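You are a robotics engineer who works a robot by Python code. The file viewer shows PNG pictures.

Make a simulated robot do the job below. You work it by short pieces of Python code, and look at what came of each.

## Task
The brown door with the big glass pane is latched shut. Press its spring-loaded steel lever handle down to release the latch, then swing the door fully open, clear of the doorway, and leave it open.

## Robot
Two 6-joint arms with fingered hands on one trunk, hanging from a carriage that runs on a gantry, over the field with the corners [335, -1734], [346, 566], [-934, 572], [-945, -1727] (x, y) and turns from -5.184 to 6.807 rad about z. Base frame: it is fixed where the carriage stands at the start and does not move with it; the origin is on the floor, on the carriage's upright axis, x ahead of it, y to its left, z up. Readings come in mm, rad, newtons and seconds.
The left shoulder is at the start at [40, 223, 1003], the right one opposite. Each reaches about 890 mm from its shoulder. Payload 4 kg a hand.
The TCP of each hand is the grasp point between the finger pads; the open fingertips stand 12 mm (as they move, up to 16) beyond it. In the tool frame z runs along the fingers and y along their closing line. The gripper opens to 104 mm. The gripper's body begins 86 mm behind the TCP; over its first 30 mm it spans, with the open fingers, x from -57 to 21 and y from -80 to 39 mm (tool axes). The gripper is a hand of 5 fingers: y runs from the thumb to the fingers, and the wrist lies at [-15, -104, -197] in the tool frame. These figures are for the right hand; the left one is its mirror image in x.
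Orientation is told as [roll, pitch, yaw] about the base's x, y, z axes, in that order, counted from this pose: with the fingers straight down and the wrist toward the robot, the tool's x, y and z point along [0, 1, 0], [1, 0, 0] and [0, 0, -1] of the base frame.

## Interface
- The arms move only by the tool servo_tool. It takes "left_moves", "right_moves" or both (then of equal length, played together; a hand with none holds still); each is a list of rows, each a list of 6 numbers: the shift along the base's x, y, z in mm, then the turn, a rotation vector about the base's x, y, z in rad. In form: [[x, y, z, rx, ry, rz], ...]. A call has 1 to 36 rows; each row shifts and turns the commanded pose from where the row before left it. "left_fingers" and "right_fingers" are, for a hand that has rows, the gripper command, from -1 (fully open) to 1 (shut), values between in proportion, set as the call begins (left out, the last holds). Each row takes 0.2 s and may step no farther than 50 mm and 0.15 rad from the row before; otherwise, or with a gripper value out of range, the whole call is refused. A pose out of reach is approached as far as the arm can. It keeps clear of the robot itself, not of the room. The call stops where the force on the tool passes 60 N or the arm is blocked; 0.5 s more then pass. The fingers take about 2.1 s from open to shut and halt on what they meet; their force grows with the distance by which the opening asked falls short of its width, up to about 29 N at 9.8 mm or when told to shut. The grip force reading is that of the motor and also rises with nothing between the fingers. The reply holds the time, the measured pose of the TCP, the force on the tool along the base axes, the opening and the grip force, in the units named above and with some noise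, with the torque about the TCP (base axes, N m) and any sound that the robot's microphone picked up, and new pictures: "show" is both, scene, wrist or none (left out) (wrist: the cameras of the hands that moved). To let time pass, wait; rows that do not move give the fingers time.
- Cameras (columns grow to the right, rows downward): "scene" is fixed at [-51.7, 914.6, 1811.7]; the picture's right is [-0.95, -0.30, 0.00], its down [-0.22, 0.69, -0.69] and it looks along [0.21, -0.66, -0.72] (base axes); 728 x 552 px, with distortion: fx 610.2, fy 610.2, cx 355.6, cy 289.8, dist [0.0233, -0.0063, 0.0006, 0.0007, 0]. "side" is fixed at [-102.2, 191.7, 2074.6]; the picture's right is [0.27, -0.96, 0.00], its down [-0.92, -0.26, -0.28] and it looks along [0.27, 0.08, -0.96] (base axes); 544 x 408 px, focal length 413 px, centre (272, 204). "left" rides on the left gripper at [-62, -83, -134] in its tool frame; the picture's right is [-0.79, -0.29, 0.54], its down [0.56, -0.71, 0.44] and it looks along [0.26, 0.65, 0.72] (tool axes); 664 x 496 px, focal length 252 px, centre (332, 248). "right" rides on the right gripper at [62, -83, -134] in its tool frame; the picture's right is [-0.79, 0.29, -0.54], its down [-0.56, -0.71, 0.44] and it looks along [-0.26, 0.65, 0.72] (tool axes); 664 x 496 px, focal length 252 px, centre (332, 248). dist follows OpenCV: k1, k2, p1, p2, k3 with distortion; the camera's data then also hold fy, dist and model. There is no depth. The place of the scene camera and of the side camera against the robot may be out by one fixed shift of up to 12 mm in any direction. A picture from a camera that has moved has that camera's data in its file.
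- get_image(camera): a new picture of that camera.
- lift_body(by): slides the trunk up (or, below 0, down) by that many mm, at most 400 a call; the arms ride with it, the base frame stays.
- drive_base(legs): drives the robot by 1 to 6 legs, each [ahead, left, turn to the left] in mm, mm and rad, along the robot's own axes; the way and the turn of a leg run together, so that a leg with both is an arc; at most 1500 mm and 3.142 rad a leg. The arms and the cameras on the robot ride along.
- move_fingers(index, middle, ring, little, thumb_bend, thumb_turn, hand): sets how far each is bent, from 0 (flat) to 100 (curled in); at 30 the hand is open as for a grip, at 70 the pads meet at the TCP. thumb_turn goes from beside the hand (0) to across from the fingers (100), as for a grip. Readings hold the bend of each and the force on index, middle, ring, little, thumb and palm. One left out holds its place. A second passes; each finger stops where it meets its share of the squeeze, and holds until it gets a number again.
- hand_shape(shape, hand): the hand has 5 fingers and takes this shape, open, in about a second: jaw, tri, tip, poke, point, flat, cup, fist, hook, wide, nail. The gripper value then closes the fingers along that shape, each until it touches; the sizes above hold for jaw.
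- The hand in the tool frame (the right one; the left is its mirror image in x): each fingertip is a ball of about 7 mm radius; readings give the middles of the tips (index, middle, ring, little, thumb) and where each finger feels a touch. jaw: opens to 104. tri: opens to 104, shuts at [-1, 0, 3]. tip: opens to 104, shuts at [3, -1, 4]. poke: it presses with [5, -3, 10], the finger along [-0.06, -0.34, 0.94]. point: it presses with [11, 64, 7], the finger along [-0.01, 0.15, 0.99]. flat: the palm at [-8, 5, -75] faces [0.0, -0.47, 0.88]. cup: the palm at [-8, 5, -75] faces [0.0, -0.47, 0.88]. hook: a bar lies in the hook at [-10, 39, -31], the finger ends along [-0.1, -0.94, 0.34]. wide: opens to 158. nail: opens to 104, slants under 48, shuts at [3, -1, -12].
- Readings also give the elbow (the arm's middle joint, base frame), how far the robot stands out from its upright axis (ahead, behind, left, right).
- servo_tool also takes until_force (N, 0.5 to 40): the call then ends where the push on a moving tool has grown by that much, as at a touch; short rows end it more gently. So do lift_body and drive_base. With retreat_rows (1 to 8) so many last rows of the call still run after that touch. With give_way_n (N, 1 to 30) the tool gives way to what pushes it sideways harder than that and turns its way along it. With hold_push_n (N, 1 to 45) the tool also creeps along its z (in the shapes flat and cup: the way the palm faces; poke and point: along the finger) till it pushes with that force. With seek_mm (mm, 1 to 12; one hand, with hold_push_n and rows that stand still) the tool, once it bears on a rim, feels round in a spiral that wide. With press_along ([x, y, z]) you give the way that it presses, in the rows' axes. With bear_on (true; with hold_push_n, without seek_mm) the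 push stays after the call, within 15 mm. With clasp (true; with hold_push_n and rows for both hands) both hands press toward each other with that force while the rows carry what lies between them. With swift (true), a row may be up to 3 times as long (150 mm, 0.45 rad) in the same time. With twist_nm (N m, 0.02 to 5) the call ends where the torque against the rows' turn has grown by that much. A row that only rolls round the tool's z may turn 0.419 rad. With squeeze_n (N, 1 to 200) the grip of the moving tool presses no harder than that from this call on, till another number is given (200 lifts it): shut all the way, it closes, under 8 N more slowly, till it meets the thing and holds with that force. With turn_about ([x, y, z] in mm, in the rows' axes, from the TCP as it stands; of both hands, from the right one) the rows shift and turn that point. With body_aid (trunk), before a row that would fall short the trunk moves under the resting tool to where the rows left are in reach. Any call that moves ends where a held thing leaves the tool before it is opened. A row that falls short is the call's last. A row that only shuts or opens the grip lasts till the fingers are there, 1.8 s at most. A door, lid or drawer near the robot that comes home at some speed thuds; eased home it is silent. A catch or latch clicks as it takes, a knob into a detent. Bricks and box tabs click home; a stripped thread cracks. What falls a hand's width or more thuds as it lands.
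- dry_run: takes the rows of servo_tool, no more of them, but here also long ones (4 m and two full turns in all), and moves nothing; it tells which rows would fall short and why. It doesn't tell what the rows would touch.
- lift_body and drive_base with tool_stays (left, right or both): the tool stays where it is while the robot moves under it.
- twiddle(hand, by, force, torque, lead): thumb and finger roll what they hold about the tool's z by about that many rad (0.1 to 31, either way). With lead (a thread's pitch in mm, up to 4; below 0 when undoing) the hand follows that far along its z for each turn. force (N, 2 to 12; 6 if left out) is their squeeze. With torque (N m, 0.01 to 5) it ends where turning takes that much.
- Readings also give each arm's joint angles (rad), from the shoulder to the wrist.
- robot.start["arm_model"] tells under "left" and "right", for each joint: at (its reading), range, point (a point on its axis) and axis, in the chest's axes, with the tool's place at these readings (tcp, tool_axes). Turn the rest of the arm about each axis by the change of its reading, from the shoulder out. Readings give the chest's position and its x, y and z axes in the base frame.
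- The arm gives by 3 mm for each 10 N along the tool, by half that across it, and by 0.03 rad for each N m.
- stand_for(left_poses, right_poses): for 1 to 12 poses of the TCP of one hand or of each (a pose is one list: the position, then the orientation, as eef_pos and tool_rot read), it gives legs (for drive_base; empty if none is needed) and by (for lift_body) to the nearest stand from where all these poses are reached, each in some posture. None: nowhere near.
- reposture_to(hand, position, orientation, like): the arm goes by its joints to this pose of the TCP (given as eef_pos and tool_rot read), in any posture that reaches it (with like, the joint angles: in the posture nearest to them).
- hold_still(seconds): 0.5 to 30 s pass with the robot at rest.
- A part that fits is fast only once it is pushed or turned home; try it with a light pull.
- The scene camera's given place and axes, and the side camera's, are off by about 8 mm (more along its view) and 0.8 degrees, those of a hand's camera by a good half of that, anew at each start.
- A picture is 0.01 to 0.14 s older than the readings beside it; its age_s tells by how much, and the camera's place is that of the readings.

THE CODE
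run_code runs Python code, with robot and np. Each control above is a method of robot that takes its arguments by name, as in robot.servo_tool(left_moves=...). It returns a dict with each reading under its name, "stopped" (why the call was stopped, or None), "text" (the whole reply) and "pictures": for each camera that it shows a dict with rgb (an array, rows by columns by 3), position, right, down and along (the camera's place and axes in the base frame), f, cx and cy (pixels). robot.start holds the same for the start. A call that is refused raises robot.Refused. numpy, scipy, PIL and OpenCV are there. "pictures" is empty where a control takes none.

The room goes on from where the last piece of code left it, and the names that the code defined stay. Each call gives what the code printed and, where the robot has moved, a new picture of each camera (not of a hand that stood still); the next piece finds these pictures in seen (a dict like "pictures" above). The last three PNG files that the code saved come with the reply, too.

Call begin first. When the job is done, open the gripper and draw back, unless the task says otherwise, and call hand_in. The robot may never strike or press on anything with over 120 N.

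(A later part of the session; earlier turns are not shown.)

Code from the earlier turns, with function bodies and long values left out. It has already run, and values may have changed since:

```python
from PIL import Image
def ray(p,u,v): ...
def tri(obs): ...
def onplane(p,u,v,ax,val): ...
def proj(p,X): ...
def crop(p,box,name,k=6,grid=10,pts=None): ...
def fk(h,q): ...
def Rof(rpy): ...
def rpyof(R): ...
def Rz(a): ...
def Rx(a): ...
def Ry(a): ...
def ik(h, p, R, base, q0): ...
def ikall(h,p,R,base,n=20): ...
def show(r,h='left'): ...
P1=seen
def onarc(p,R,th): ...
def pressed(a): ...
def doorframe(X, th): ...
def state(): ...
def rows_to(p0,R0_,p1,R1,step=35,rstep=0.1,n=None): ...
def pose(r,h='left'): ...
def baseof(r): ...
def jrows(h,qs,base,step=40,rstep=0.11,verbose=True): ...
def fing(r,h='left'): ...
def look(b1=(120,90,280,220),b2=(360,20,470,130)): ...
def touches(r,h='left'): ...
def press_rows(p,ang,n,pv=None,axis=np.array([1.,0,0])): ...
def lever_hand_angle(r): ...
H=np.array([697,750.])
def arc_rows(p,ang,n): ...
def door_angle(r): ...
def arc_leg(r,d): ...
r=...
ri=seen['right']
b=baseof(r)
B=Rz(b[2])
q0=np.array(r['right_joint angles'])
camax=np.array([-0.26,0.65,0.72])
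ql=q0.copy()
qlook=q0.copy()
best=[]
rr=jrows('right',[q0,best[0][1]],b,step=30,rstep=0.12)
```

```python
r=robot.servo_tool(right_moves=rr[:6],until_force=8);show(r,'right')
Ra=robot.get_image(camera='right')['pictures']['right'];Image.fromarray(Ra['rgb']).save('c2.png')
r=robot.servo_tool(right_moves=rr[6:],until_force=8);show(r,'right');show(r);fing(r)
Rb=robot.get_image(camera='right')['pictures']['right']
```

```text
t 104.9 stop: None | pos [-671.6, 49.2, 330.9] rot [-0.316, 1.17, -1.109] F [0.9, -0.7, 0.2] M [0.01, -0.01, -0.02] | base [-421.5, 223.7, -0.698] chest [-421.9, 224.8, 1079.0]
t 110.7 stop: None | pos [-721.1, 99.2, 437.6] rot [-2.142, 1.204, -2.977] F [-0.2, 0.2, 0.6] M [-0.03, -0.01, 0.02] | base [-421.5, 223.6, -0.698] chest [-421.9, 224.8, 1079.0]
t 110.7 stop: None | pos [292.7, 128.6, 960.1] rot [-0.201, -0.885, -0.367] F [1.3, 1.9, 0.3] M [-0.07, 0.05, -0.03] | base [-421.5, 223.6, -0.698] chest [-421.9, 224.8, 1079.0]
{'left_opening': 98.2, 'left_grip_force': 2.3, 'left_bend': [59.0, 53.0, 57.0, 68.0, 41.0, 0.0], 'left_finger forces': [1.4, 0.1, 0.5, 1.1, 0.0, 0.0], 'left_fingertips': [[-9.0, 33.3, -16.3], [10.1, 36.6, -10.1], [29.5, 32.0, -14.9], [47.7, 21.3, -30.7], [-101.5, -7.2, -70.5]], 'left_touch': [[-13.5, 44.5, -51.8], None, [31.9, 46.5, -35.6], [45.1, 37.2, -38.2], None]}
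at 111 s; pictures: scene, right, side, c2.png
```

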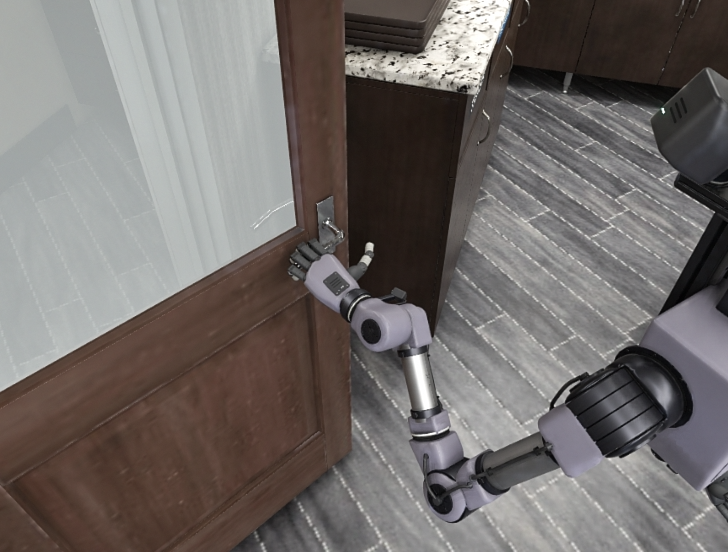

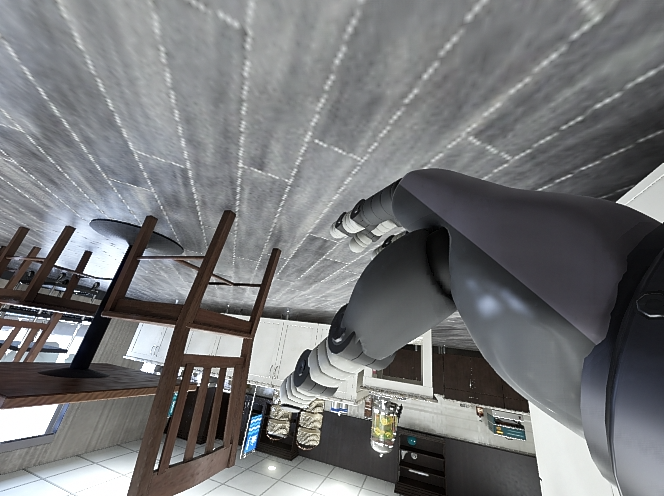

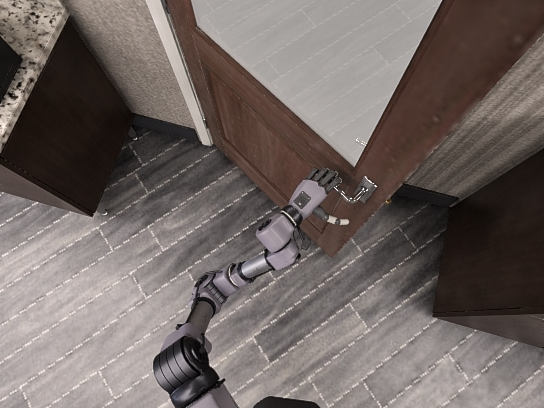

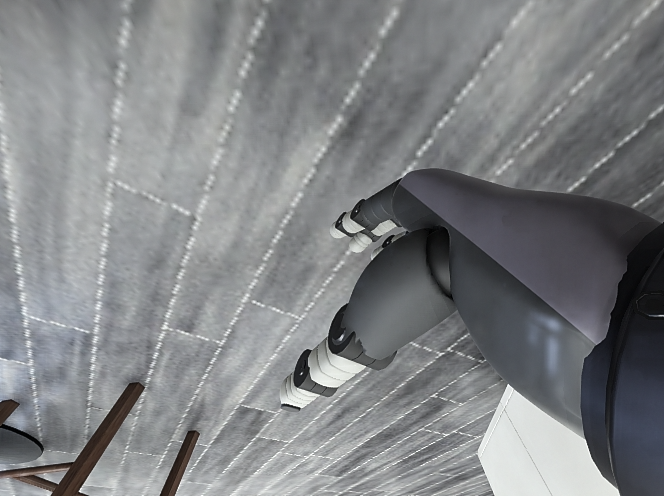

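```python
print('chair legs',onplane(Rb,229,212,2,0),onplane(Rb,277,249,2,0),onplane(Rb,151,217,2,0),onplane(Ra,137,384,2,0),onplane(Ra,193,432,2,0))
for z in (100,150):print('white',z,onplane(Ra,507,386,2,z),onplane(Ra,478,453,2,z))
back=[[-x for x in row] for row in rr[::-1]]
r=robot.servo_tool(right_moves=back);show(r,'right');print(r['right_joint angles'])
# plan the rest of the pull
pL,RL=pose(r);thL=door_angle(r)[0]
q=np.array(r['left_joint angles'])
b=baseof(r)
for d in (0.1,0.2,0.25):
    bb,_=onarc([b[0],b[1],0],np.eye(3),d);print('base arc',d,bb.round(),b[2]-d)
bb,_=onarc([b[0],b[1],0],np.eye(3),0.24)
for st in [(bb[0],bb[1],b[2]-0.24),(-650,540,-0.8),(-650,540,-1.1),(-750,540,-0.9)]:
    print(st);qq=q.copy()
    for th in np.radians([44,50,55,60,65,70,75]):
        p,R=onarc(pL,RL,th-thL);qq,e,pts=ik('left',p,R,(*st,b[3]),qq);print('  ',round(np.degrees(th)),qq,round(e,1),pts[3].round(),doorframe(st[:2],th).round())
```

```text
chair legs [-1259.2   773.6     0. ] [-1624.9   755.2     0. ] [-1265.2  1226.2    -0. ] [-1262.5   772.1     0. ] [-1638.8   765.4     0. ]
white 100 [-1321.8  -339.9   100. ] [-1822.9  -341.5   100. ]
white 150 [-1211.9  -286.5   150. ] [-1641.4  -287.9   150. ]
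t 113.6 stop: None | pos [-567.6, -44.3, 277.2] rot [-0.045, 0.492, -0.694] F [-0.3, -0.6, 1.0] M [0.0, -0.02, -0.01] | base [-421.5, 223.6, -0.698] chest [-422.0, 224.7, 1079.0]
[-0.501, 0.038, 0.0, 1.145, -0.01, -0.492, 0.0]
base arc 0.1 [-469.  339.    0.] -0.8001545644483742
base arc 0.2 [-504.  457.    0.] -0.9001545644483742
base arc 0.25 [-517.  518.    0.] -0.9501545644483742
(np.float64(-514.792383521595), np.float64(505.7454007821925), -0.9401545644483742)
   44 [ 0.277  0.423  0.     2.086 -0.043 -0.865  0.562] 0.0 [-129.  595.  785.] [1017.  702.]
   50 [-0.127  0.932  0.     2.279 -0.18  -0.712  1.201] 0.0 [-86. 765. 872.] [1085.  592.]
   55 [-0.337  1.099  0.     2.376 -0.441 -0.76   1.538] 47.4 [-77. 804. 921.] [1133.  495.]
   60 [-0.456  0.983  0.     2.513 -0.55  -0.814  1.453] 96.5 [-113.  820.  894.] [1172.  394.]
   65 [-0.81   1.182  0.     2.513 -1.071 -0.96   1.968] 147.4 [-97. 852. 967.] [1201.  291.]
   70 [-1.152  1.32   0.     2.513 -1.434 -1.231  2.229] 190.0 [ -81.  855. 1017.] [1222.  185.]
   75 [-1.152  1.182  0.     2.513 -1.531 -1.11   2.223] 241.0 [-117.  879.  998.] [1234.   78.]
(-650, 540, -0.8)
   44 [ 0.728  0.24   0.     1.442  0.228 -0.632  0.118] 0.0 [-233.  548.  850.] [1087.  823.]
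   50 [ 0.511  0.421  0.     1.776  0.431 -0.726  0.167] 0.0 [-236.  635.  820.] [1167.  705.]
   55 [ 0.295  0.682  0.     1.973  0.576 -0.636  0.324] 0.0 [-232.  741.  832.] [1224.  601.]
   60 [-0.094  1.143  0.     2.018  0.235 -0.2    1.03 ] 0.0 [-226.  873.  934.] [1272.  492.]
   65 [-0.165  1.25   0.     1.844 -0.128  0.112  1.473] 55.4 [-219.  886.  967.] [1310.  379.]
   70 [-0.268  1.347  0.     1.619  0.162  0.579  1.255] 101.9 [-215.  894.  997.] [1338.  263.]
   75 [-0.376  1.404  0.     1.329  0.22   1.068  1.247] 125.5 [-214.  898. 1015.] [1355.  146.]
(-650, 540, -1.1)
   44 [ 0.272  0.871  0.     1.655  0.014 -0.529  0.943] 0.0 [-158.  646.  874.] [1087.  823.]
   50 [-0.254  1.4    0.     1.689 -0.682 -0.419  2.224] 30.1 [-124.  746. 1015.] [1167.  705.]
   55 [-0.352  1.43   0.     1.708 -0.909 -0.49   2.469] 93.4 [-124.  750. 1023.] [1224.  601.]
   60 [-0.643  1.522  0.     1.652 -1.342 -0.837  2.998] 150.6 [-120.  749. 1048.] [1272.  492.]
   65 [-0.962  1.526  0.     1.723 -1.426 -1.278  3.002] 195.0 [-125.  757. 1045.] [1310.  379.]
   70 [-1.152  1.474  0.     1.727 -1.567 -1.51   3.002] 227.6 [-136.  777. 1038.] [1338.  263.]
   75 [-1.152  1.354  0.     1.677 -1.742 -1.533  3.002] 262.3 [-159.  807. 1021.] [1355.  146.]
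(-750, 540, -0.9)
   44 [ 0.904  0.461  0.     1.058  0.555 -0.469 -0.099] 0.0 [-268.  538.  912.] [1156.  895.]
   50 [ 0.613  0.659  0.     1.454  0.722 -0.552  0.033] 0.0 [-273.  636.  874.] [1243.  769.]
   55 [ 0.344  0.92   0.     1.665  0.901 -0.431  0.171] 0.0 [-275.  740.  893.] [1306.  658.]
   60 [-0.087  1.265  0.     1.621  0.079  0.109  1.304] 0.0 [-280.  835.  973.] [1358.  542.]
   65 [-0.178  1.357  0.     1.454  0.165  0.446  1.303] 46.0 [-277.  843. 1002.] [1400.  421.]
   70 [-0.266  1.405  0.     1.213  0.197  0.864  1.325] 74.5 [-276.  847. 1016.] [1432.  298.]
   75 [-0.338  1.424  0.     0.962  0.212  1.245  1.346] 84.2 [-276.  850. 1021.] [1452.  172.]
at 114 s; pictures: scene, right, side
```

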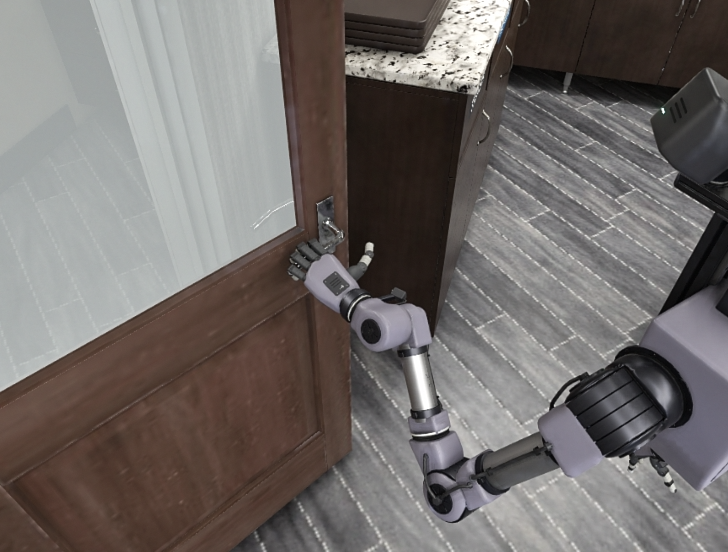

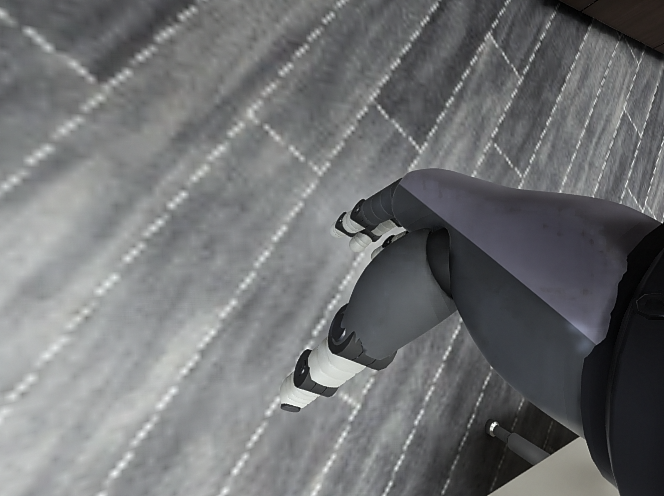

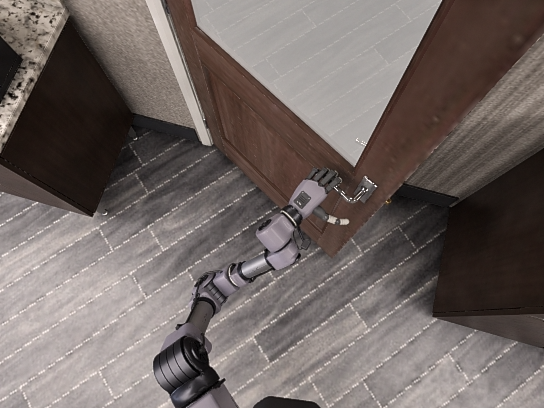

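```python
for i in range(2):
    r=robot.drive_base(legs=[arc_leg(r,0.12)],until_force=12);show(r);fing(r);print(door_angle(r))
    if r['stopped'] or max(r['left_finger forces'])<0.3 or np.linalg.norm(r['left_force'])>10: break
pL,RL=pose(r);thL=door_angle(r)[0];q=np.array(r['left_joint angles']);b=baseof(r)
for st in [(-650,540,-0.65),(-620,540,-0.5),(-620,540,-0.35)]:
    print(st);qq=q.copy()
    for th in np.radians([44,50,55,60,63,66,70,75]):
        p,R=onarc(pL,RL,th-thL);qq,e,pts=ik('left',p,R,(*st,b[3]),qq);print('  ',round(np.degrees(th)),qq,round(e,1),pts[3].round(),doorframe(st[:2],th).round())
```

```text
t 119.0 stop: None | pos [222.1, 182.4, 958.7] rot [-0.203, -0.884, -0.488] F [0.5, 1.3, 1.7] M [-0.08, 0.04, -0.01] | base [-476.4, 366.0, -0.816] chest [-478.0, 362.9, 1080.1]
{'left_opening': 98.2, 'left_grip_force': 1.6, 'left_bend': [59.0, 53.0, 57.0, 68.0, 41.0, 0.0], 'left_finger forces': [1.7, 0.1, 0.5, 1.1, 0.1, 0.0], 'left_fingertips': [[-9.0, 33.3, -16.3], [10.1, 36.6, -10.1], [29.5, 32.0, -14.9], [47.7, 21.3, -30.7], [-101.5, -7.2, -70.5]], 'left_touch': [[-13.5, 46.0, -51.2], None, [32.3, 45.6, -35.8], [45.8, 37.6, -38.4], None]}
(np.float64(0.6454354503273989), np.float64(744.597820415645), np.float64(1027.3137016187222))
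t 124.6 stop: None | pos [157.0, 242.5, 960.4] rot [-0.2, -0.885, -0.607] F [0.0, 0.4, 1.8] M [0.0, 0.03, -0.01] | base [-517.8, 506.2, -0.937] chest [-515.2, 505.8, 1079.6]
{'left_opening': 98.2, 'left_grip_force': 1.3, 'left_bend': [59.0, 53.0, 57.0, 68.0, 41.0, 0.0], 'left_finger forces': [1.4, 0.0, 0.4, 0.8, 0.0, 0.1], 'left_fingertips': [[-9.0, 33.3, -16.3], [10.1, 36.6, -10.1], [29.5, 32.0, -14.9], [47.7, 21.3, -30.7], [-101.5, -7.2, -70.5]], 'left_touch': [[-12.8, 44.2, -50.1], None, [31.5, 45.5, -36.5], [45.0, 36.2, -37.8], None]}
(np.float64(0.7652549921828299), np.float64(745.7622251566223), np.float64(1028.9968653571348))
(-650, 540, -0.65)
   44 [ 0.854  0.028  0.     1.268  0.254 -0.594 -0.071] 0.0 [-255.  532.  876.] [1087.  823.]
   50 [ 0.66   0.153  0.     1.644  0.46  -0.785 -0.094] 0.0 [-266.  595.  830.] [1167.  705.]
   55 [ 0.51   0.335  0.     1.869  0.654 -0.833 -0.039] 0.0 [-267.  671.  811.] [1224.  601.]
   60 [ 0.333  0.623  0.     2.029  0.881 -0.717  0.058] 0.0 [-266.  780.  825.] [1272.  492.]
   63 [ 0.184  0.873  0.     2.093  1.03  -0.523  0.123] 0.0 [-268.  861.  868.] [1296.  424.]
   66 [-0.078  1.251  0.     2.123  1.096 -0.13   0.285] 0.0 [-268.  940.  969.] [1316.  356.]
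   70 [-0.203  1.297  0.     1.843 -0.063  0.347  1.422] 24.0 [-274.  950.  982.] [1338.  263.]
   75 [-0.248  1.362  0.     1.62   0.023  0.736  1.377] 60.3 [-270.  954. 1003.] [1355.  146.]
(-620, 540, -0.5)
   44 [ 0.884 -0.192  0.     1.211  0.209 -0.587 -0.174] 0.0 [-263.  524.  889.] [1066.  801.]
   50 [ 0.701 -0.108  0.     1.607  0.408 -0.84  -0.25 ] 0.0 [-282.  567.  838.] [1144.  686.]
   55 [ 0.58   0.029  0.     1.846  0.592 -0.967 -0.227] 0.0 [-286.  623.  809.] [1199.  583.]
   60 [ 0.461  0.254  0.     2.022  0.822 -0.975 -0.154] 0.0 [-283.  709.  795.] [1246.  477.]
   63 [ 0.378  0.444  0.     2.097  0.989 -0.897 -0.108] 0.0 [-282.  778.  802.] [1269.  411.]
   66 [ 0.278  0.684  0.     2.147  1.191 -0.74  -0.091] 0.0 [-284.  858.  832.] [1289.  344.]
   70 [ 0.088  1.145  0.     2.167  1.704 -0.372 -0.295] 0.0 [-290.  971.  941.] [1309.  253.]
   75 [ 0.027  1.478  0.     1.909  2.862 -0.51  -1.237] 21.2 [-286. 1002. 1049.] [1326.  138.]
(-620, 540, -0.35)
   44 [ 0.993 -0.34   0.     0.976  0.263 -0.493 -0.295] 0.0 [-275.  529.  928.] [1066.  801.]
   50 [ 0.782 -0.287  0.     1.438  0.427 -0.814 -0.398] 0.0 [-301.  557.  867.] [1144.  686.]
   55 [ 0.667 -0.187  0.     1.697  0.586 -1.    -0.4  ] 0.0 [-309.  596.  833.] [1199.  583.]
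   60 [ 0.576 -0.017  0.     1.887  0.794 -1.099 -0.349] 0.0 [-308.  657.  807.] [1246.  477.]
   63 [ 0.524  0.126  0.     1.97   0.95  -1.102 -0.31 ] 0.0 [-306.  709.  799.] [1269.  411.]
   66 [ 0.471  0.299  0.     2.028  1.132 -1.056 -0.284] 0.0 [-306.  771.  800.] [1289.  344.]
   70 [ 0.395  0.573  0.     2.062  1.431 -0.928 -0.316] 0.0 [-311.  863.  824.] [1309.  253.]
   75 [ 0.298  0.946  0.     2.013  1.965 -0.764 -0.579] 0.0 [-327.  968.  896.] [1326.  138.]
at 125 s; pictures: scene, right, left, side
```

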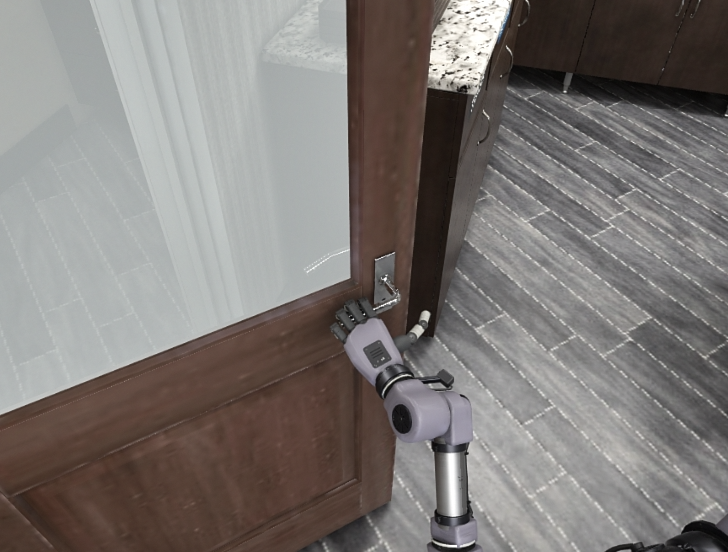

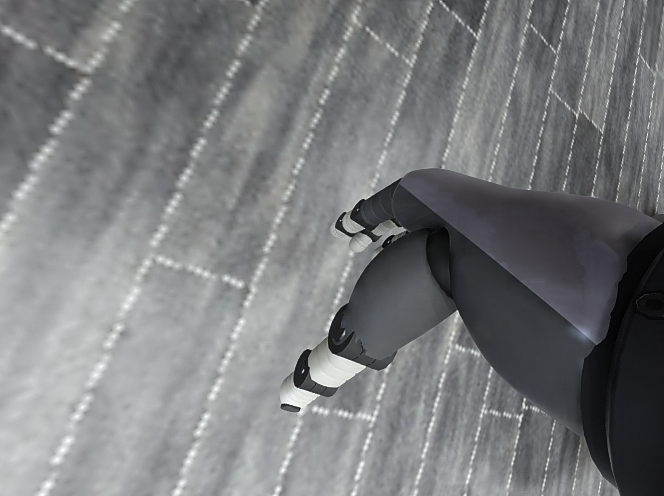

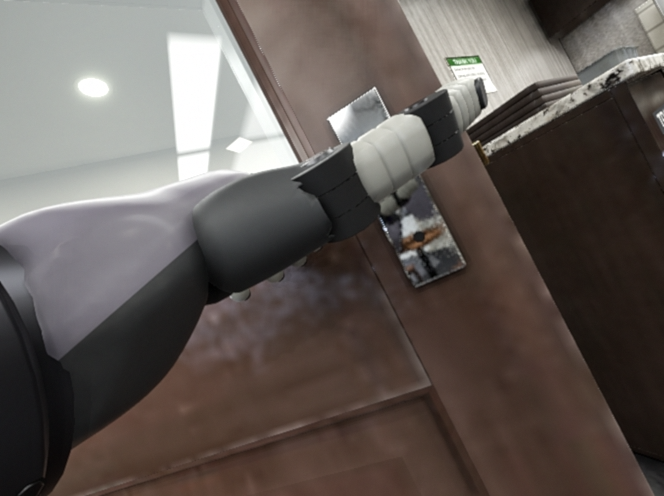

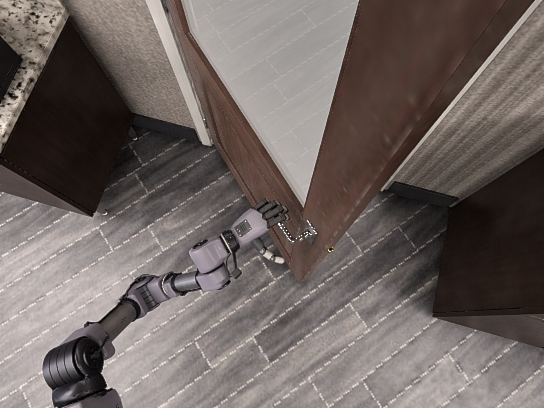

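```python
def leg_to(b,t):
    d=Rz(-b[2])[:2,:2]@(np.array(t[:2])-np.array(b[:2]));a=t[2]-b[2]
    if abs(a)>1e-6:
        V=np.array([[np.sin(a),-(1-np.cos(a))],[1-np.cos(a),np.sin(a)]])/a;d=np.linalg.solve(V,d)
    return [float(d[0]),float(d[1]),float(a)]
for t in [(-570,520,-0.72),(-620,535,-0.5)]:
    r=robot.drive_base(legs=[leg_to(baseof(r),t)],tool_stays='left');show(r);fing(r);print(door_angle(r),r['left_joint angles'])
    if r['stopped'] or np.linalg.norm(r['left_force'])>10: break
```

```text
t 127.1 stop: None | pos [157.4, 242.3, 959.5] rot [-0.207, -0.885, -0.604] F [-0.9, 0.1, 1.5] M [-0.04, 0.05, -0.05] | base [-572.9, 520.3, -0.721] chest [-570.1, 520.7, 1079.9]
{'left_opening': 98.2, 'left_grip_force': 0.4, 'left_bend': [59.0, 53.0, 57.0, 68.0, 41.0, 0.0], 'left_finger forces': [1.1, 0.0, 0.2, 0.3, 0.0, 0.0], 'left_fingertips': [[-9.0, 33.3, -16.3], [10.1, 36.6, -10.1], [29.0, 30.9, -14.6], [47.7, 21.3, -30.7], [-101.5, -7.2, -70.5]], 'left_touch': [[-11.5, 44.2, -51.2], None, None, None, None]}
(np.float64(0.7647579925559144), np.float64(745.2732860492739), np.float64(1028.1040996097338)) [0.609, 0.049, 0.0, 1.705, 0.11, -0.775, 0.089]
t 129.8 stop: None | pos [158.3, 241.8, 962.1] rot [-0.21, -0.88, -0.603] F [0.1, 2.1, 1.3] M [-0.07, 0.11, -0.02] | base [-619.3, 532.9, -0.502] chest [-620.2, 533.7, 1080.6]
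{'left_opening': 98.2, 'left_grip_force': 1.8, 'left_bend': [59.0, 53.0, 57.0, 68.0, 41.0, 0.0], 'left_finger forces': [2.0, 0.0, 0.2, 0.9, 0.0, 0.0], 'left_fingertips': [[-9.0, 33.3, -16.3], [10.1, 36.6, -10.1], [29.0, 30.9, -14.6], [47.7, 21.3, -30.7], [-101.5, -7.2, -70.5]], 'left_touch': [[-12.0, 44.3, -51.6], None, None, [45.6, 37.7, -40.0], None]}
(np.float64(0.762996646263222), np.float64(744.7222140372123), np.float64(1030.7736955171838)) [0.883, -0.182, 0.0, 1.213, 0.218, -0.593, -0.169]
at 130 s; pictures: scene, right, side
```

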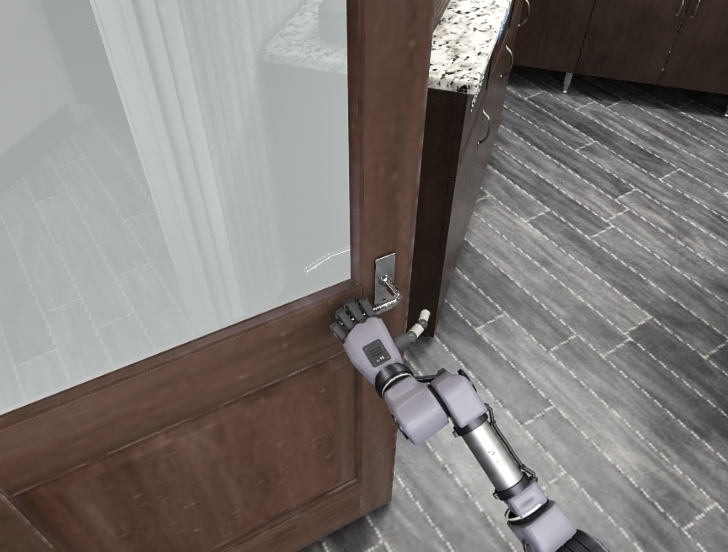

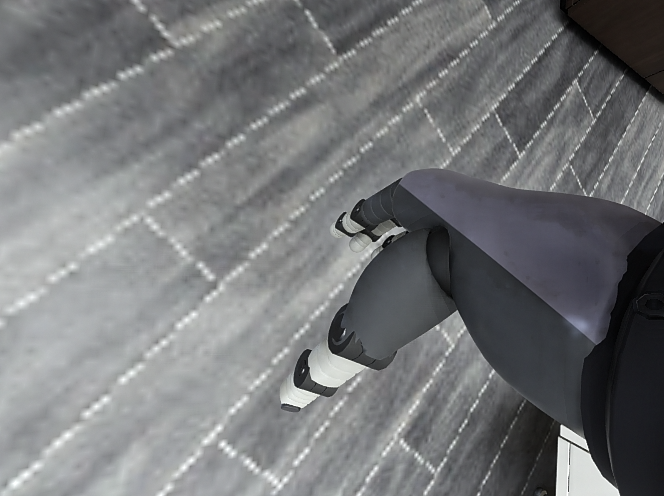

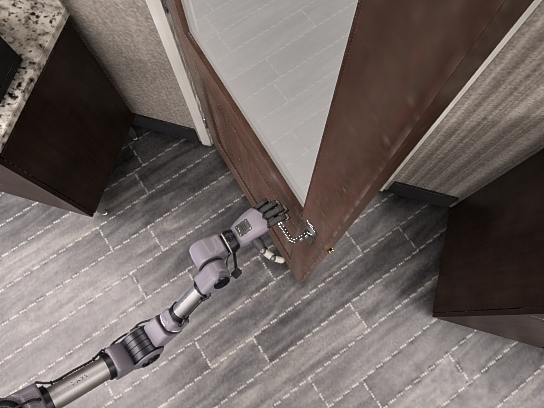

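```python
p,R=pose(r)
print(robot.dry_run(left_moves=arc_rows(p,0.37,30))['text'])
for i in range(2):
    p,R=pose(r)
    r=robot.servo_tool(left_moves=arc_rows(p,0.185,28)+[[0]*6]*2,until_force=12);show(r);fing(r);print(door_angle(r),r['left_joint angles'])
    if r['stopped'] or max(r['left_finger forces'])<0.3 or np.linalg.norm(r['left_force'])>10: break
```

```text
every row is in reach
left fingertips at the last pose, as now bent (base frame): [[11.0, 461.0, 998.0], [30.0, 462.0, 994.0], [44.0, 477.0, 990.0], [53.0, 502.0, 990.0], [-101.0, 484.0, 1012.0]]
t 136.0 stop: None | pos [73.6, 348.6, 962.6] rot [-0.212, -0.883, -0.784] F [-0.2, 1.0, 0.4] M [0.01, 0.01, -0.01] | base [-619.3, 532.9, -0.502] chest [-620.4, 533.6, 1080.6]
{'left_opening': 98.2, 'left_grip_force': 1.3, 'left_bend': [59.0, 53.0, 57.0, 68.0, 41.0, 0.0], 'left_finger forces': [1.0, 0.1, 0.6, 0.6, 0.0, 0.0], 'left_fingertips': [[-9.0, 33.3, -16.3], [10.1, 36.6, -10.1], [29.2, 31.5, -15.2], [47.7, 21.3, -30.7], [-101.5, -7.2, -70.5]], 'left_touch': [[-12.5, 43.6, -51.2], None, [32.2, 47.1, -37.2], [44.8, 37.9, -39.6], None]}
(np.float64(0.9475473102577547), np.float64(745.5719648965975), np.float64(1031.2352549054538)) [0.59, 0.026, 0.0, 1.829, 0.579, -0.962, -0.216]
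t 142.3 stop: None | pos [9.7, 470.3, 961.6] rot [-0.208, -0.885, -0.971] F [0.5, 1.4, 2.0] M [-0.01, 0.02, 0.0] | base [-619.3, 532.9, -0.502] chest [-620.4, 533.6, 1080.6]
{'left_opening': 98.2, 'left_grip_force': 0.9, 'left_bend': [59.0, 53.0, 57.0, 68.0, 41.0, 0.0], 'left_finger forces': [1.4, 0.1, 0.2, 0.3, 0.0, 0.0], 'left_fingertips': [[-9.0, 33.3, -16.3], [10.1, 36.6, -10.1], [29.2, 31.5, -15.2], [47.7, 21.3, -30.7], [-101.5, -7.2, -70.5]], 'left_touch': [[-12.0, 44.2, -50.7], None, None, [45.5, 37.6, -39.5], None]}
(np.float64(1.1333029064087223), np.float64(746.3765579998139), np.float64(1030.2049964226608)) [0.302, 0.635, 0.0, 2.135, 1.145, -0.778, -0.082]
at 142 s; pictures: scene, left, side
```

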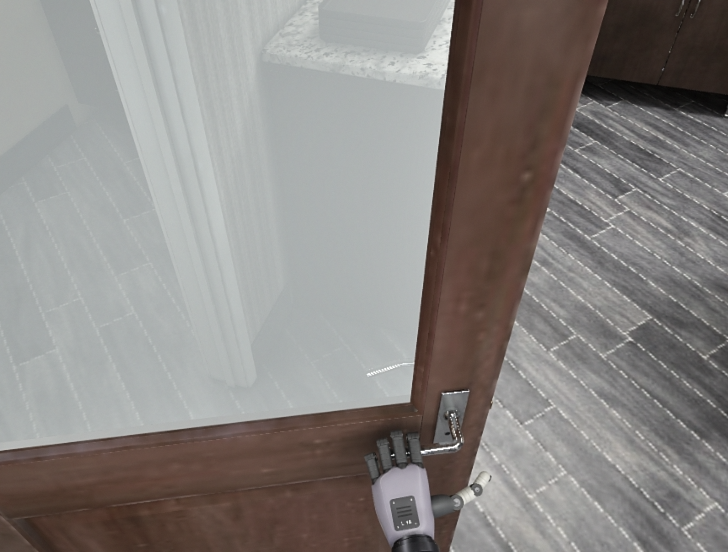

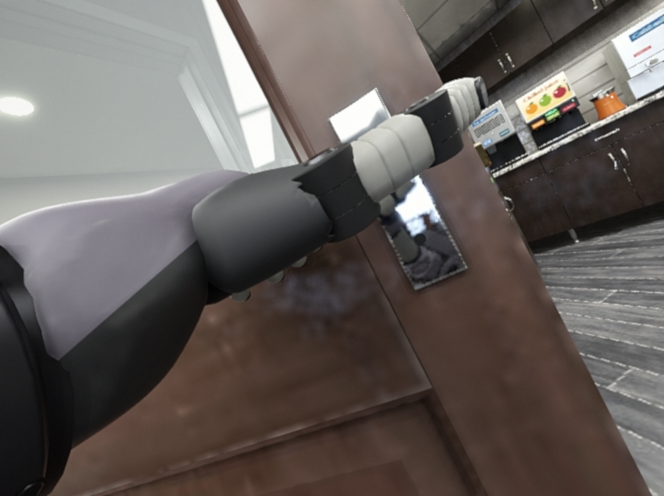

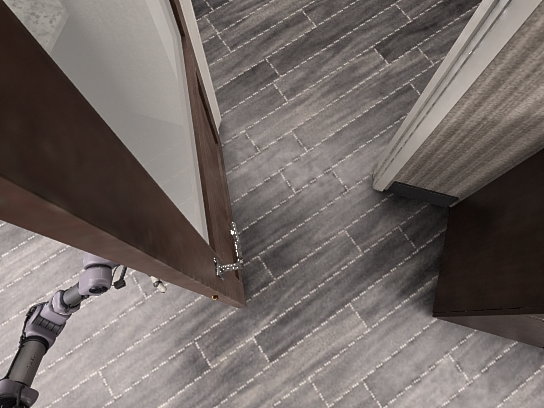

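```python
th=door_angle(r)[0]
u=np.array([-np.sin(th),-np.cos(th),0]);n=np.array([-np.cos(th),np.sin(th),0]);up=np.array([0,0,1.])
def lin(d,k): return [[float(x) for x in np.r_[np.array(d)/k,0,0,0]]]*k
r=robot.servo_tool(left_moves=lin(12*up,4)+lin(-10*u+3*up,4),until_force=5);show(r);fing(r)
r=robot.servo_tool(left_moves=lin(60*up,15),until_force=3);show(r);fing(r)
P=look((330,370,530,552),(130,220,290,330))
```

```text
t 144.2 stop: None | pos [19.7, 475.0, 976.2] rot [-0.206, -0.882, -0.975] F [-0.5, -0.6, -0.5] M [0.01, 0.01, 0.03] | base [-619.3, 532.9, -0.502] chest [-620.5, 533.6, 1080.6]
{'left_opening': 98.1, 'left_grip_force': 0.0, 'left_bend': [59.0, 53.0, 57.0, 68.0, 41.0, 0.0], 'left_finger forces': [0.1, 0.0, 0.1, 0.0, 0.0, 0.0], 'left_fingertips': [[-9.2, 33.2, -16.3], [10.1, 36.6, -10.1], [29.0, 31.1, -14.5], [47.7, 21.3, -30.7], [-101.5, -7.2, -70.5]]}
SOUND heard: thud
t 147.7 stop: None | pos [18.9, 474.5, 1037.1] rot [-0.208, -0.882, -0.975] F [-0.5, -0.7, -0.4] M [0.0, -0.02, 0.01] | base [-619.3, 532.9, -0.502] chest [-620.5, 533.6, 1080.6]
{'left_opening': 98.1, 'left_grip_force': 0.1, 'left_bend': [59.0, 53.0, 57.0, 68.0, 41.0, 0.0], 'left_finger forces': [0.1, 0.0, 0.0, 0.0, 0.1, 0.1], 'left_fingertips': [[-9.2, 33.2, -16.3], [10.1, 36.6, -10.1], [29.0, 31.1, -14.5], [47.7, 21.3, -30.7], [-101.5, -7.2, -70.5]]}
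at 148 s; pictures: scene, left, side, c1.png
```

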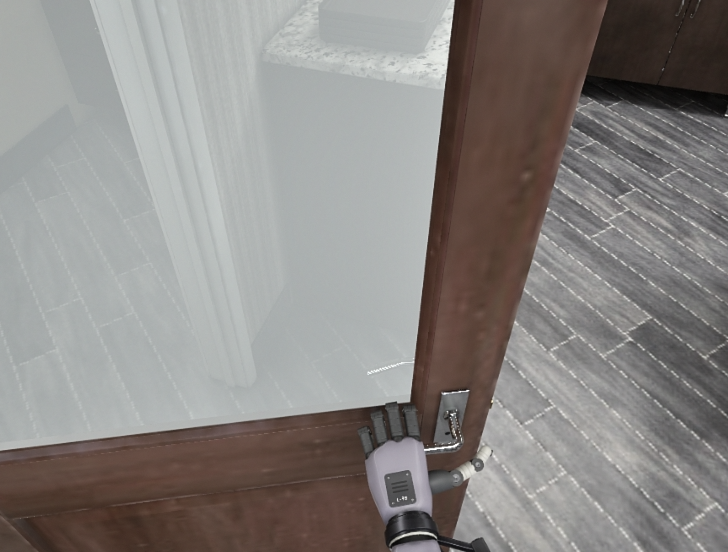

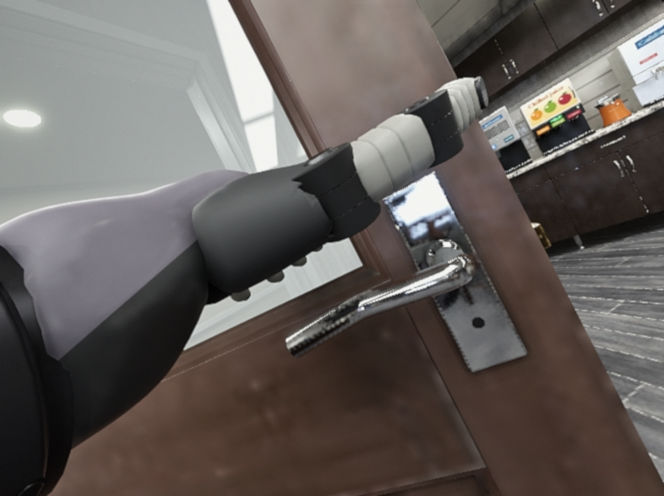

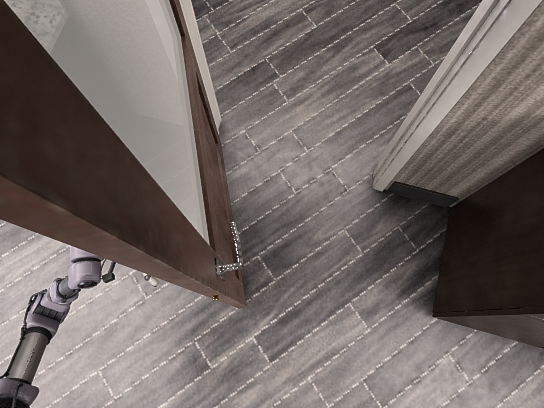

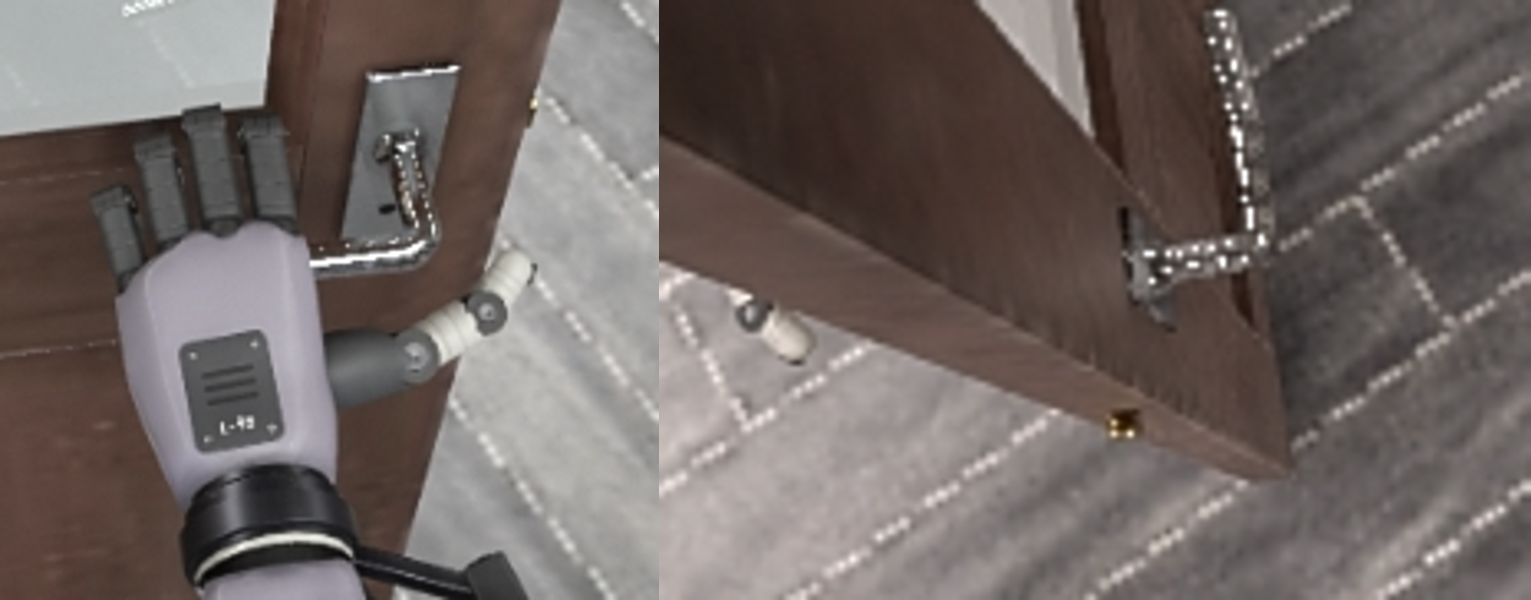

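```python
rows=lin(55*n+10*up,4)
print(robot.dry_run(left_moves=rows)['text'])
r=robot.servo_tool(left_moves=rows,until_force=6);show(r);print(r['left_joint angles'])
r=robot.drive_base(legs=[[0,0,1.0]]);show(r);print(r['stands out'])
lr=jrows('left',[r['left_joint angles'],[0.0,0.15,0,2.0,0.2,-0.9,0],[-0.5,0.04,0,1.15,0,-0.5,0]],baseof(r),step=42,rstep=0.12)
print(len(lr),robot.dry_run(left_moves=lr)['text'])
```

```text
every row is in reach
left fingertips at the last pose, as now bent (base frame): [[-4.0, 515.0, 1083.0], [16.0, 517.0, 1080.0], [30.0, 532.0, 1076.0], [39.0, 557.0, 1075.0], [-115.0, 538.0, 1098.0]]
t 150.4 stop: None | pos [-3.9, 524.1, 1046.9] rot [-0.207, -0.884, -0.974] F [0.9, 0.9, -0.8] M [0.04, 0.04, -0.03] | base [-619.3, 532.9, -0.502] chest [-620.6, 533.8, 1080.5]
[0.267, 1.121, 0.0, 2.232, 1.3, -0.518, 0.199]
t 153.4 stop: None | pos [-283.9, 1050.6, 1046.6] rot [-0.208, -0.883, 0.036] F [-0.9, 0.2, 0.1] M [-0.04, 0.01, -0.01] | base [-619.8, 530.2, 0.507] chest [-620.5, 533.5, 1080.6]
[590.0, 167.0, 613.0, 361.0]
[-264. 1088.  926.] [-0.135 -0.811  0.193] elbow [-745.  985.  835.] wrist [-480. 1089.  984.]
[-267. 1084.  798.] [-0.084 -0.635  0.351] elbow [-714.  890.  766.] wrist [-465. 1045.  893.]
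[-292. 1049.  677.] [-0.036 -0.402  0.452] elbow [-699.  802.  739.] wrist [-458.  993.  817.]
[-348. 1028.  558.] [-0.028 -0.205  0.487] elbow [-727.  777.  738.] wrist [-483.  980.  729.]
[-421.  993.  457.] [-0.01  -0.02   0.506] elbow [-753.  754.  740.] wrist [-524.  955.  652.]
[-513.  943.  373.] [0.012 0.166 0.515] elbow [-778.  732.  746.] wrist [-580.  920.  585.]
[-611.  886.  314.] [0.029 0.338 0.516] elbow [-801.  711.  754.] wrist [-645.  877.  535.]
[-710.  825.  279.] [0.04  0.496 0.508] elbow [-822.  693.  764.] wrist [-712.  832.  502.]
24 every row is in reach
left fingertips at the last pose, as now bent (base frame): [[-673.0, 835.0, 276.0], [-682.0, 852.0, 270.0], [-693.0, 867.0, 278.0], [-703.0, 883.0, 297.0], [-637.0, 747.0, 339.0]]
at 153 s; pictures: scene, right, left, side
```

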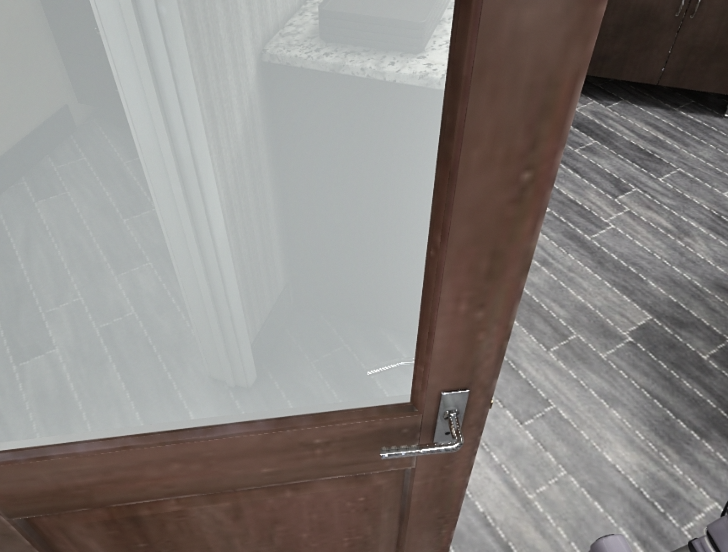

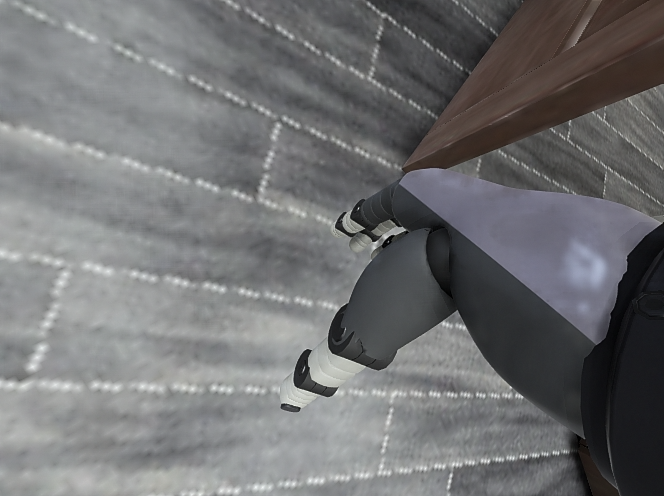

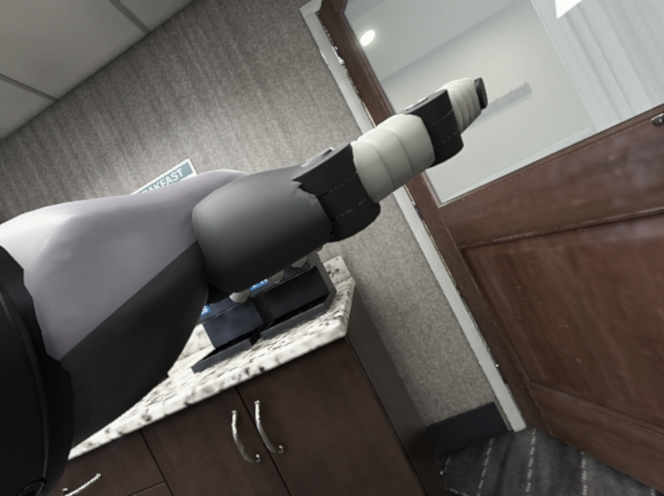

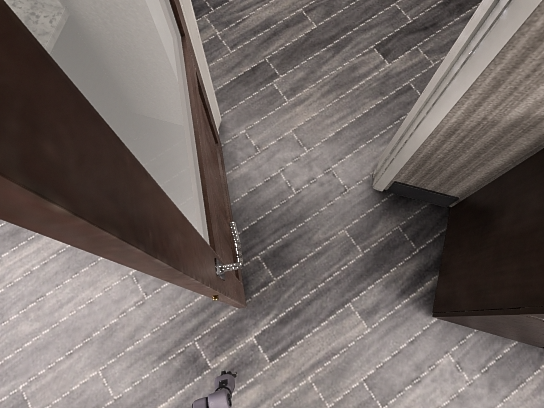

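```python
Lc=seen['left']
print('counter wall corner',tri([(Lc,342,257),(P1['side'],66,9)]))
print('front corner',[onplane(Lc,346,320,1,y) for y in (1130,1150,1170)])
print('door far bottom corner',onplane(seen['side'],246,307,2,8),'bolt',tri([(seen['side'],215,297),(seen['scene'],492,402)]))
r=robot.servo_tool(left_moves=lr);show(r);print(r['left_joint angles'],r['stands out'])
thD=th
def doorpt(th,rad,off,z):  # off: distance out of the pull-side face (negative = far side)
    return np.r_[H,0]+rad*np.array([-np.sin(th),-np.cos(th),0])+off*np.array([-np.cos(th),np.sin(th),0])+[0,0,z]
print('far corner model',doorpt(thD,870,-45,0),'bolt model',doorpt(thD,875,-25,1027))
def pushpose(th,gap=0):
    R=Rz(np.pi-th)@Rof([0,-0.9,0])
    return doorpt(th,800,-45-gap,1150),R
for base in [(-300,-230,1.57,1200),(-250,-230,1.7,1200),(-300,-200,1.57,1150)]:
    print(base);qq=np.array([0.5,0.2,0,1.9,0,-0.9,0])
    for t,g in [(65,100),(65,0),(72,0),(80,0),(85,0)]:
        qq,e,pts=ik('right',*pushpose(np.radians(t),g),base,qq);print('  ',t,qq,round(e,1),pts[3].round(),pts[5].round())
```

```text
counter wall corner (array([ 637.7, 1110.8, 1016.5]), [41.6, 41.6])
front corner [array([  80.9, 1130. ,  935.2]), array([ 169.9, 1150. ,  911.8]), array([ 258.8, 1170. ,  888.3])]
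door far bottom corner [-61.6 334.3   8. ] bolt (array([ -85.4,  348.3, 1007.4]), [6.4, 6.4])
t 158.7 stop: None | pos [-708.9, 824.6, 278.8] rot [0.041, 0.494, 0.507] F [0.0, -1.3, 0.3] M [0.01, 0.0, 0.02] | base [-619.8, 530.2, 0.507] chest [-620.3, 533.7, 1080.6]
[-0.504, 0.038, 0.0, 1.154, -0.005, -0.499, 0.003] [271.0, 168.0, 358.0, 360.0]
far corner model [-71.995 340.645   0.   ] bolt model [ -84.998  356.643 1027.   ]
(-300, -230, 1.57, 1200)
   65 [-0.131  1.403  0.     2.107 -0.293 -0.089  1.655] 27.9 [ 262. -168. 1139.] [ 127.  113. 1186.]
   65 [-0.471  2.197  0.     1.967 -1.049 -0.65   3.002] 39.2 [ 202.  -72. 1366.] [  69.  148. 1190.]
   72 [-0.653  2.566  0.     1.871 -0.687 -0.88   3.002] 60.5 [ 111.    9. 1411.] [  16.  206. 1187.]
   80 [-0.696  2.566  0.     1.766 -0.634 -0.864  3.002] 145.8 [ 111.   18. 1402.] [  32.  231. 1187.]
   85 [-0.725  2.566  0.     1.694 -0.603 -0.846  3.002] 206.8 [ 111.   24. 1396.] [  44.  247. 1187.]
(-250, -230, 1.7, 1200)
   65 [-0.083  1.201  0.     2.415  0.066 -0.604  1.125] 61.1 [ 282. -101. 1074.] [  81.  116. 1187.]
   65 [ 0.268  0.816  0.     2.289  0.616 -0.785  0.397] 0.0 [203. -39. 981.] [  97.  179. 1191.]
   72 [ 0.593  0.248  0.     2.025  0.375 -1.05   0.015] 0.0 [ 23.  59. 940.] [  32.  256. 1191.]
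   80 [ 0.826  0.02   0.     1.56   0.081 -0.842 -0.042] 0.0 [-62. 111. 989.] [ -30.  353. 1191.]
   85 [ 1.004 -0.031  0.     1.149 -0.119 -0.61   0.083] 0.0 [ -84.  141. 1041.] [ -62.  418. 1191.]
(-300, -200, 1.57, 1150)
   65 [ 0.103  1.363  0.     2.354  0.51  -0.462  0.945] 55.2 [ 260. -123. 1082.] [ 100.  128. 1198.]
   65 [ 0.486  0.767  0.     2.257  0.867 -0.935  0.25 ] 0.0 [162. -18. 945.] [  97.  179. 1191.]
   72 [ 0.738  0.207  0.     2.01   0.492 -1.187 -0.041] 0.0 [ -6.  89. 921.] [  32.  256. 1191.]
   80 [ 0.931 -0.039  0.     1.57   0.174 -0.966 -0.127] 0.0 [-90. 134. 969.] [ -30.  353. 1191.]
   85 [ 1.088 -0.098  0.     1.18   0.001 -0.725 -0.046] 0.0 [-110.  157. 1018.] [ -62.  418. 1191.]
at 159 s; pictures: scene, left, side
```

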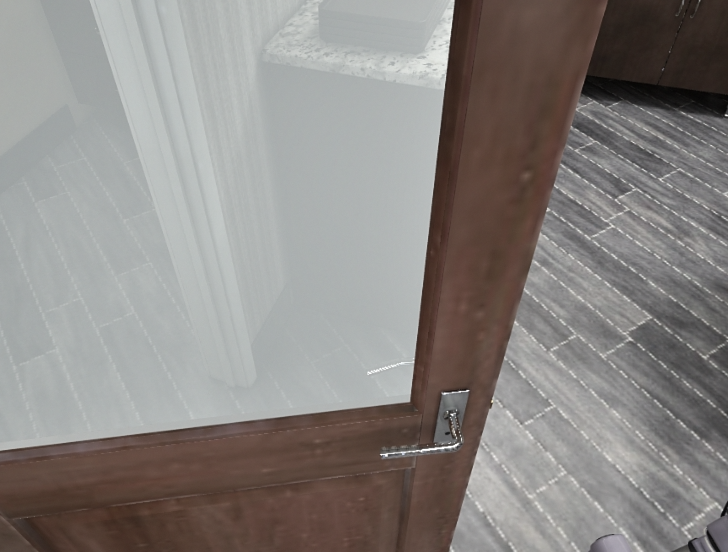

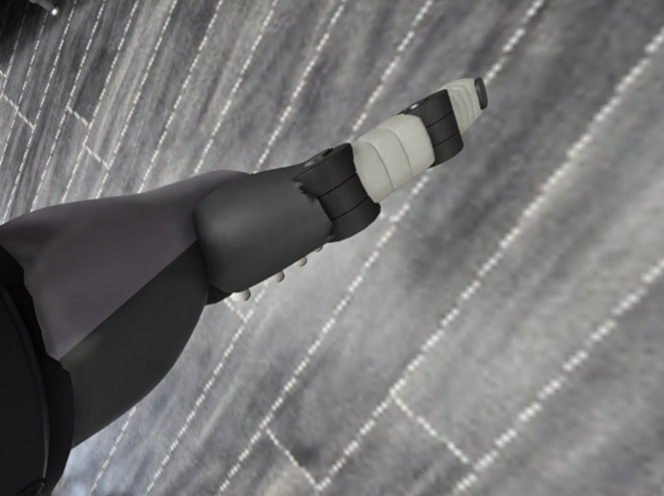

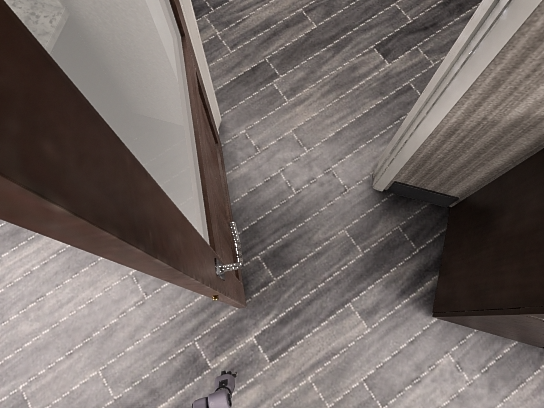

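```python
b=baseof(r)
r=robot.drive_base(legs=[leg_to(b,(-560,100,b[2]))]);show(r,'right')
b=baseof(r);r=robot.drive_base(legs=[[0,0,1.6-b[2]]]);
b=baseof(r);r=robot.drive_base(legs=[leg_to(b,(-420,-330,1.6))]);show(r,'right')
r=robot.lift_body(by=120)
r=robot.hand_shape(shape='fist',hand='right')
stand=(-170,-330,1.6,1200)
qq=np.array([0.5,0.4,0,2.0,0.5,-0.9,0])
for t,g in [(65,80),(65,0),(72,0),(78,0)]:
    qq,e,pts=ik('right',*pushpose(np.radians(t),g),stand,qq);print('  ',t,qq,round(e,1),pts[3].round(),pts[5].round())
    if g==80:qpre=qq.copy()
rr=jrows('right',[r['right_joint angles'],[-0.1,0.1,0,2.1,0,-0.9,0],qpre],baseof(r),step=42,rstep=0.12)
print(len(rr),robot.dry_run(right_moves=rr)['text'])
```

```text
t 161.5 stop: None | pos [-361.7, -127.1, 278.0] rot [-0.046, 0.494, 0.512] F [0.2, 1.1, -0.7] M [-0.03, -0.03, 0.0] | base [-562.9, 102.7, 0.505] chest [-562.1, 102.9, 1080.7]
t 167.7 stop: None | pos [-122.4, -256.6, 278.8] rot [-0.047, 0.495, 1.609] F [-0.3, 0.2, 1.0] M [0.03, -0.02, 0.04] | base [-417.2, -334.0, 1.601] chest [-419.5, -330.6, 1080.0]
   65 [ 0.562  0.169  0.     2.154  0.545 -1.163 -0.087] 0.0 [103. -75. 929.] [ 131.  106. 1191.]
   65 [ 0.712  0.011  0.     1.872  0.472 -1.086 -0.236] 0.0 [ 48. -36. 959.] [  97.  179. 1191.]
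   72 [ 0.89  -0.153  0.     1.464  0.219 -0.841 -0.249] 0.0 [  -9.   -2. 1009.] [  32.  256. 1191.]
   78 [ 1.123 -0.201  0.     0.918 -0.008 -0.502 -0.08 ] 0.0 [ -26.   31. 1081.] [ -16.  328. 1191.]
[-122. -136.  439.] [-0.055  0.322  1.613] elbow [-176. -398.  873.] wrist [-117. -173.  659.]
[-123.  -21.  508.] [-0.064  0.136  1.619] elbow [-173. -372.  865.] wrist [-117.  -97.  718.]
[-125.   73.  596.] [-0.075 -0.049  1.629] elbow [-170. -345.  860.] wrist [-119.  -41.  789.]
[-129.  145.  704.] [-0.09  -0.243  1.642] elbow [-167. -316.  856.] wrist [-121.   -4.  871.]
[-134.  189.  826.] [-0.11  -0.447  1.663] elbow [-163. -286.  855.] wrist [-124.   10.  959.]
[-165.  256.  932.] [-0.002 -0.611  1.722] elbow [-157. -205.  864.] wrist [-121.   62. 1033.]
[-200.  293. 1051.] [ 0.043 -0.776  1.846] elbow [-151. -128.  893.] wrist [-120.   96. 1118.]
[-227.  299. 1148.] [ 0.    -0.9    2.012] elbow [-147.  -74.  927.] wrist [-120.  107. 1189.]
24 every row is in reach
right fingertips at the last pose, as now bent (base frame): [[-215.0, 257.0, 1178.0], [-199.0, 263.0, 1175.0], [-182.0, 264.0, 1176.0], [-166.0, 267.0, 1179.0], [-254.0, 294.0, 1184.0]]
at 171 s; pictures: scene, right, left, side
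```

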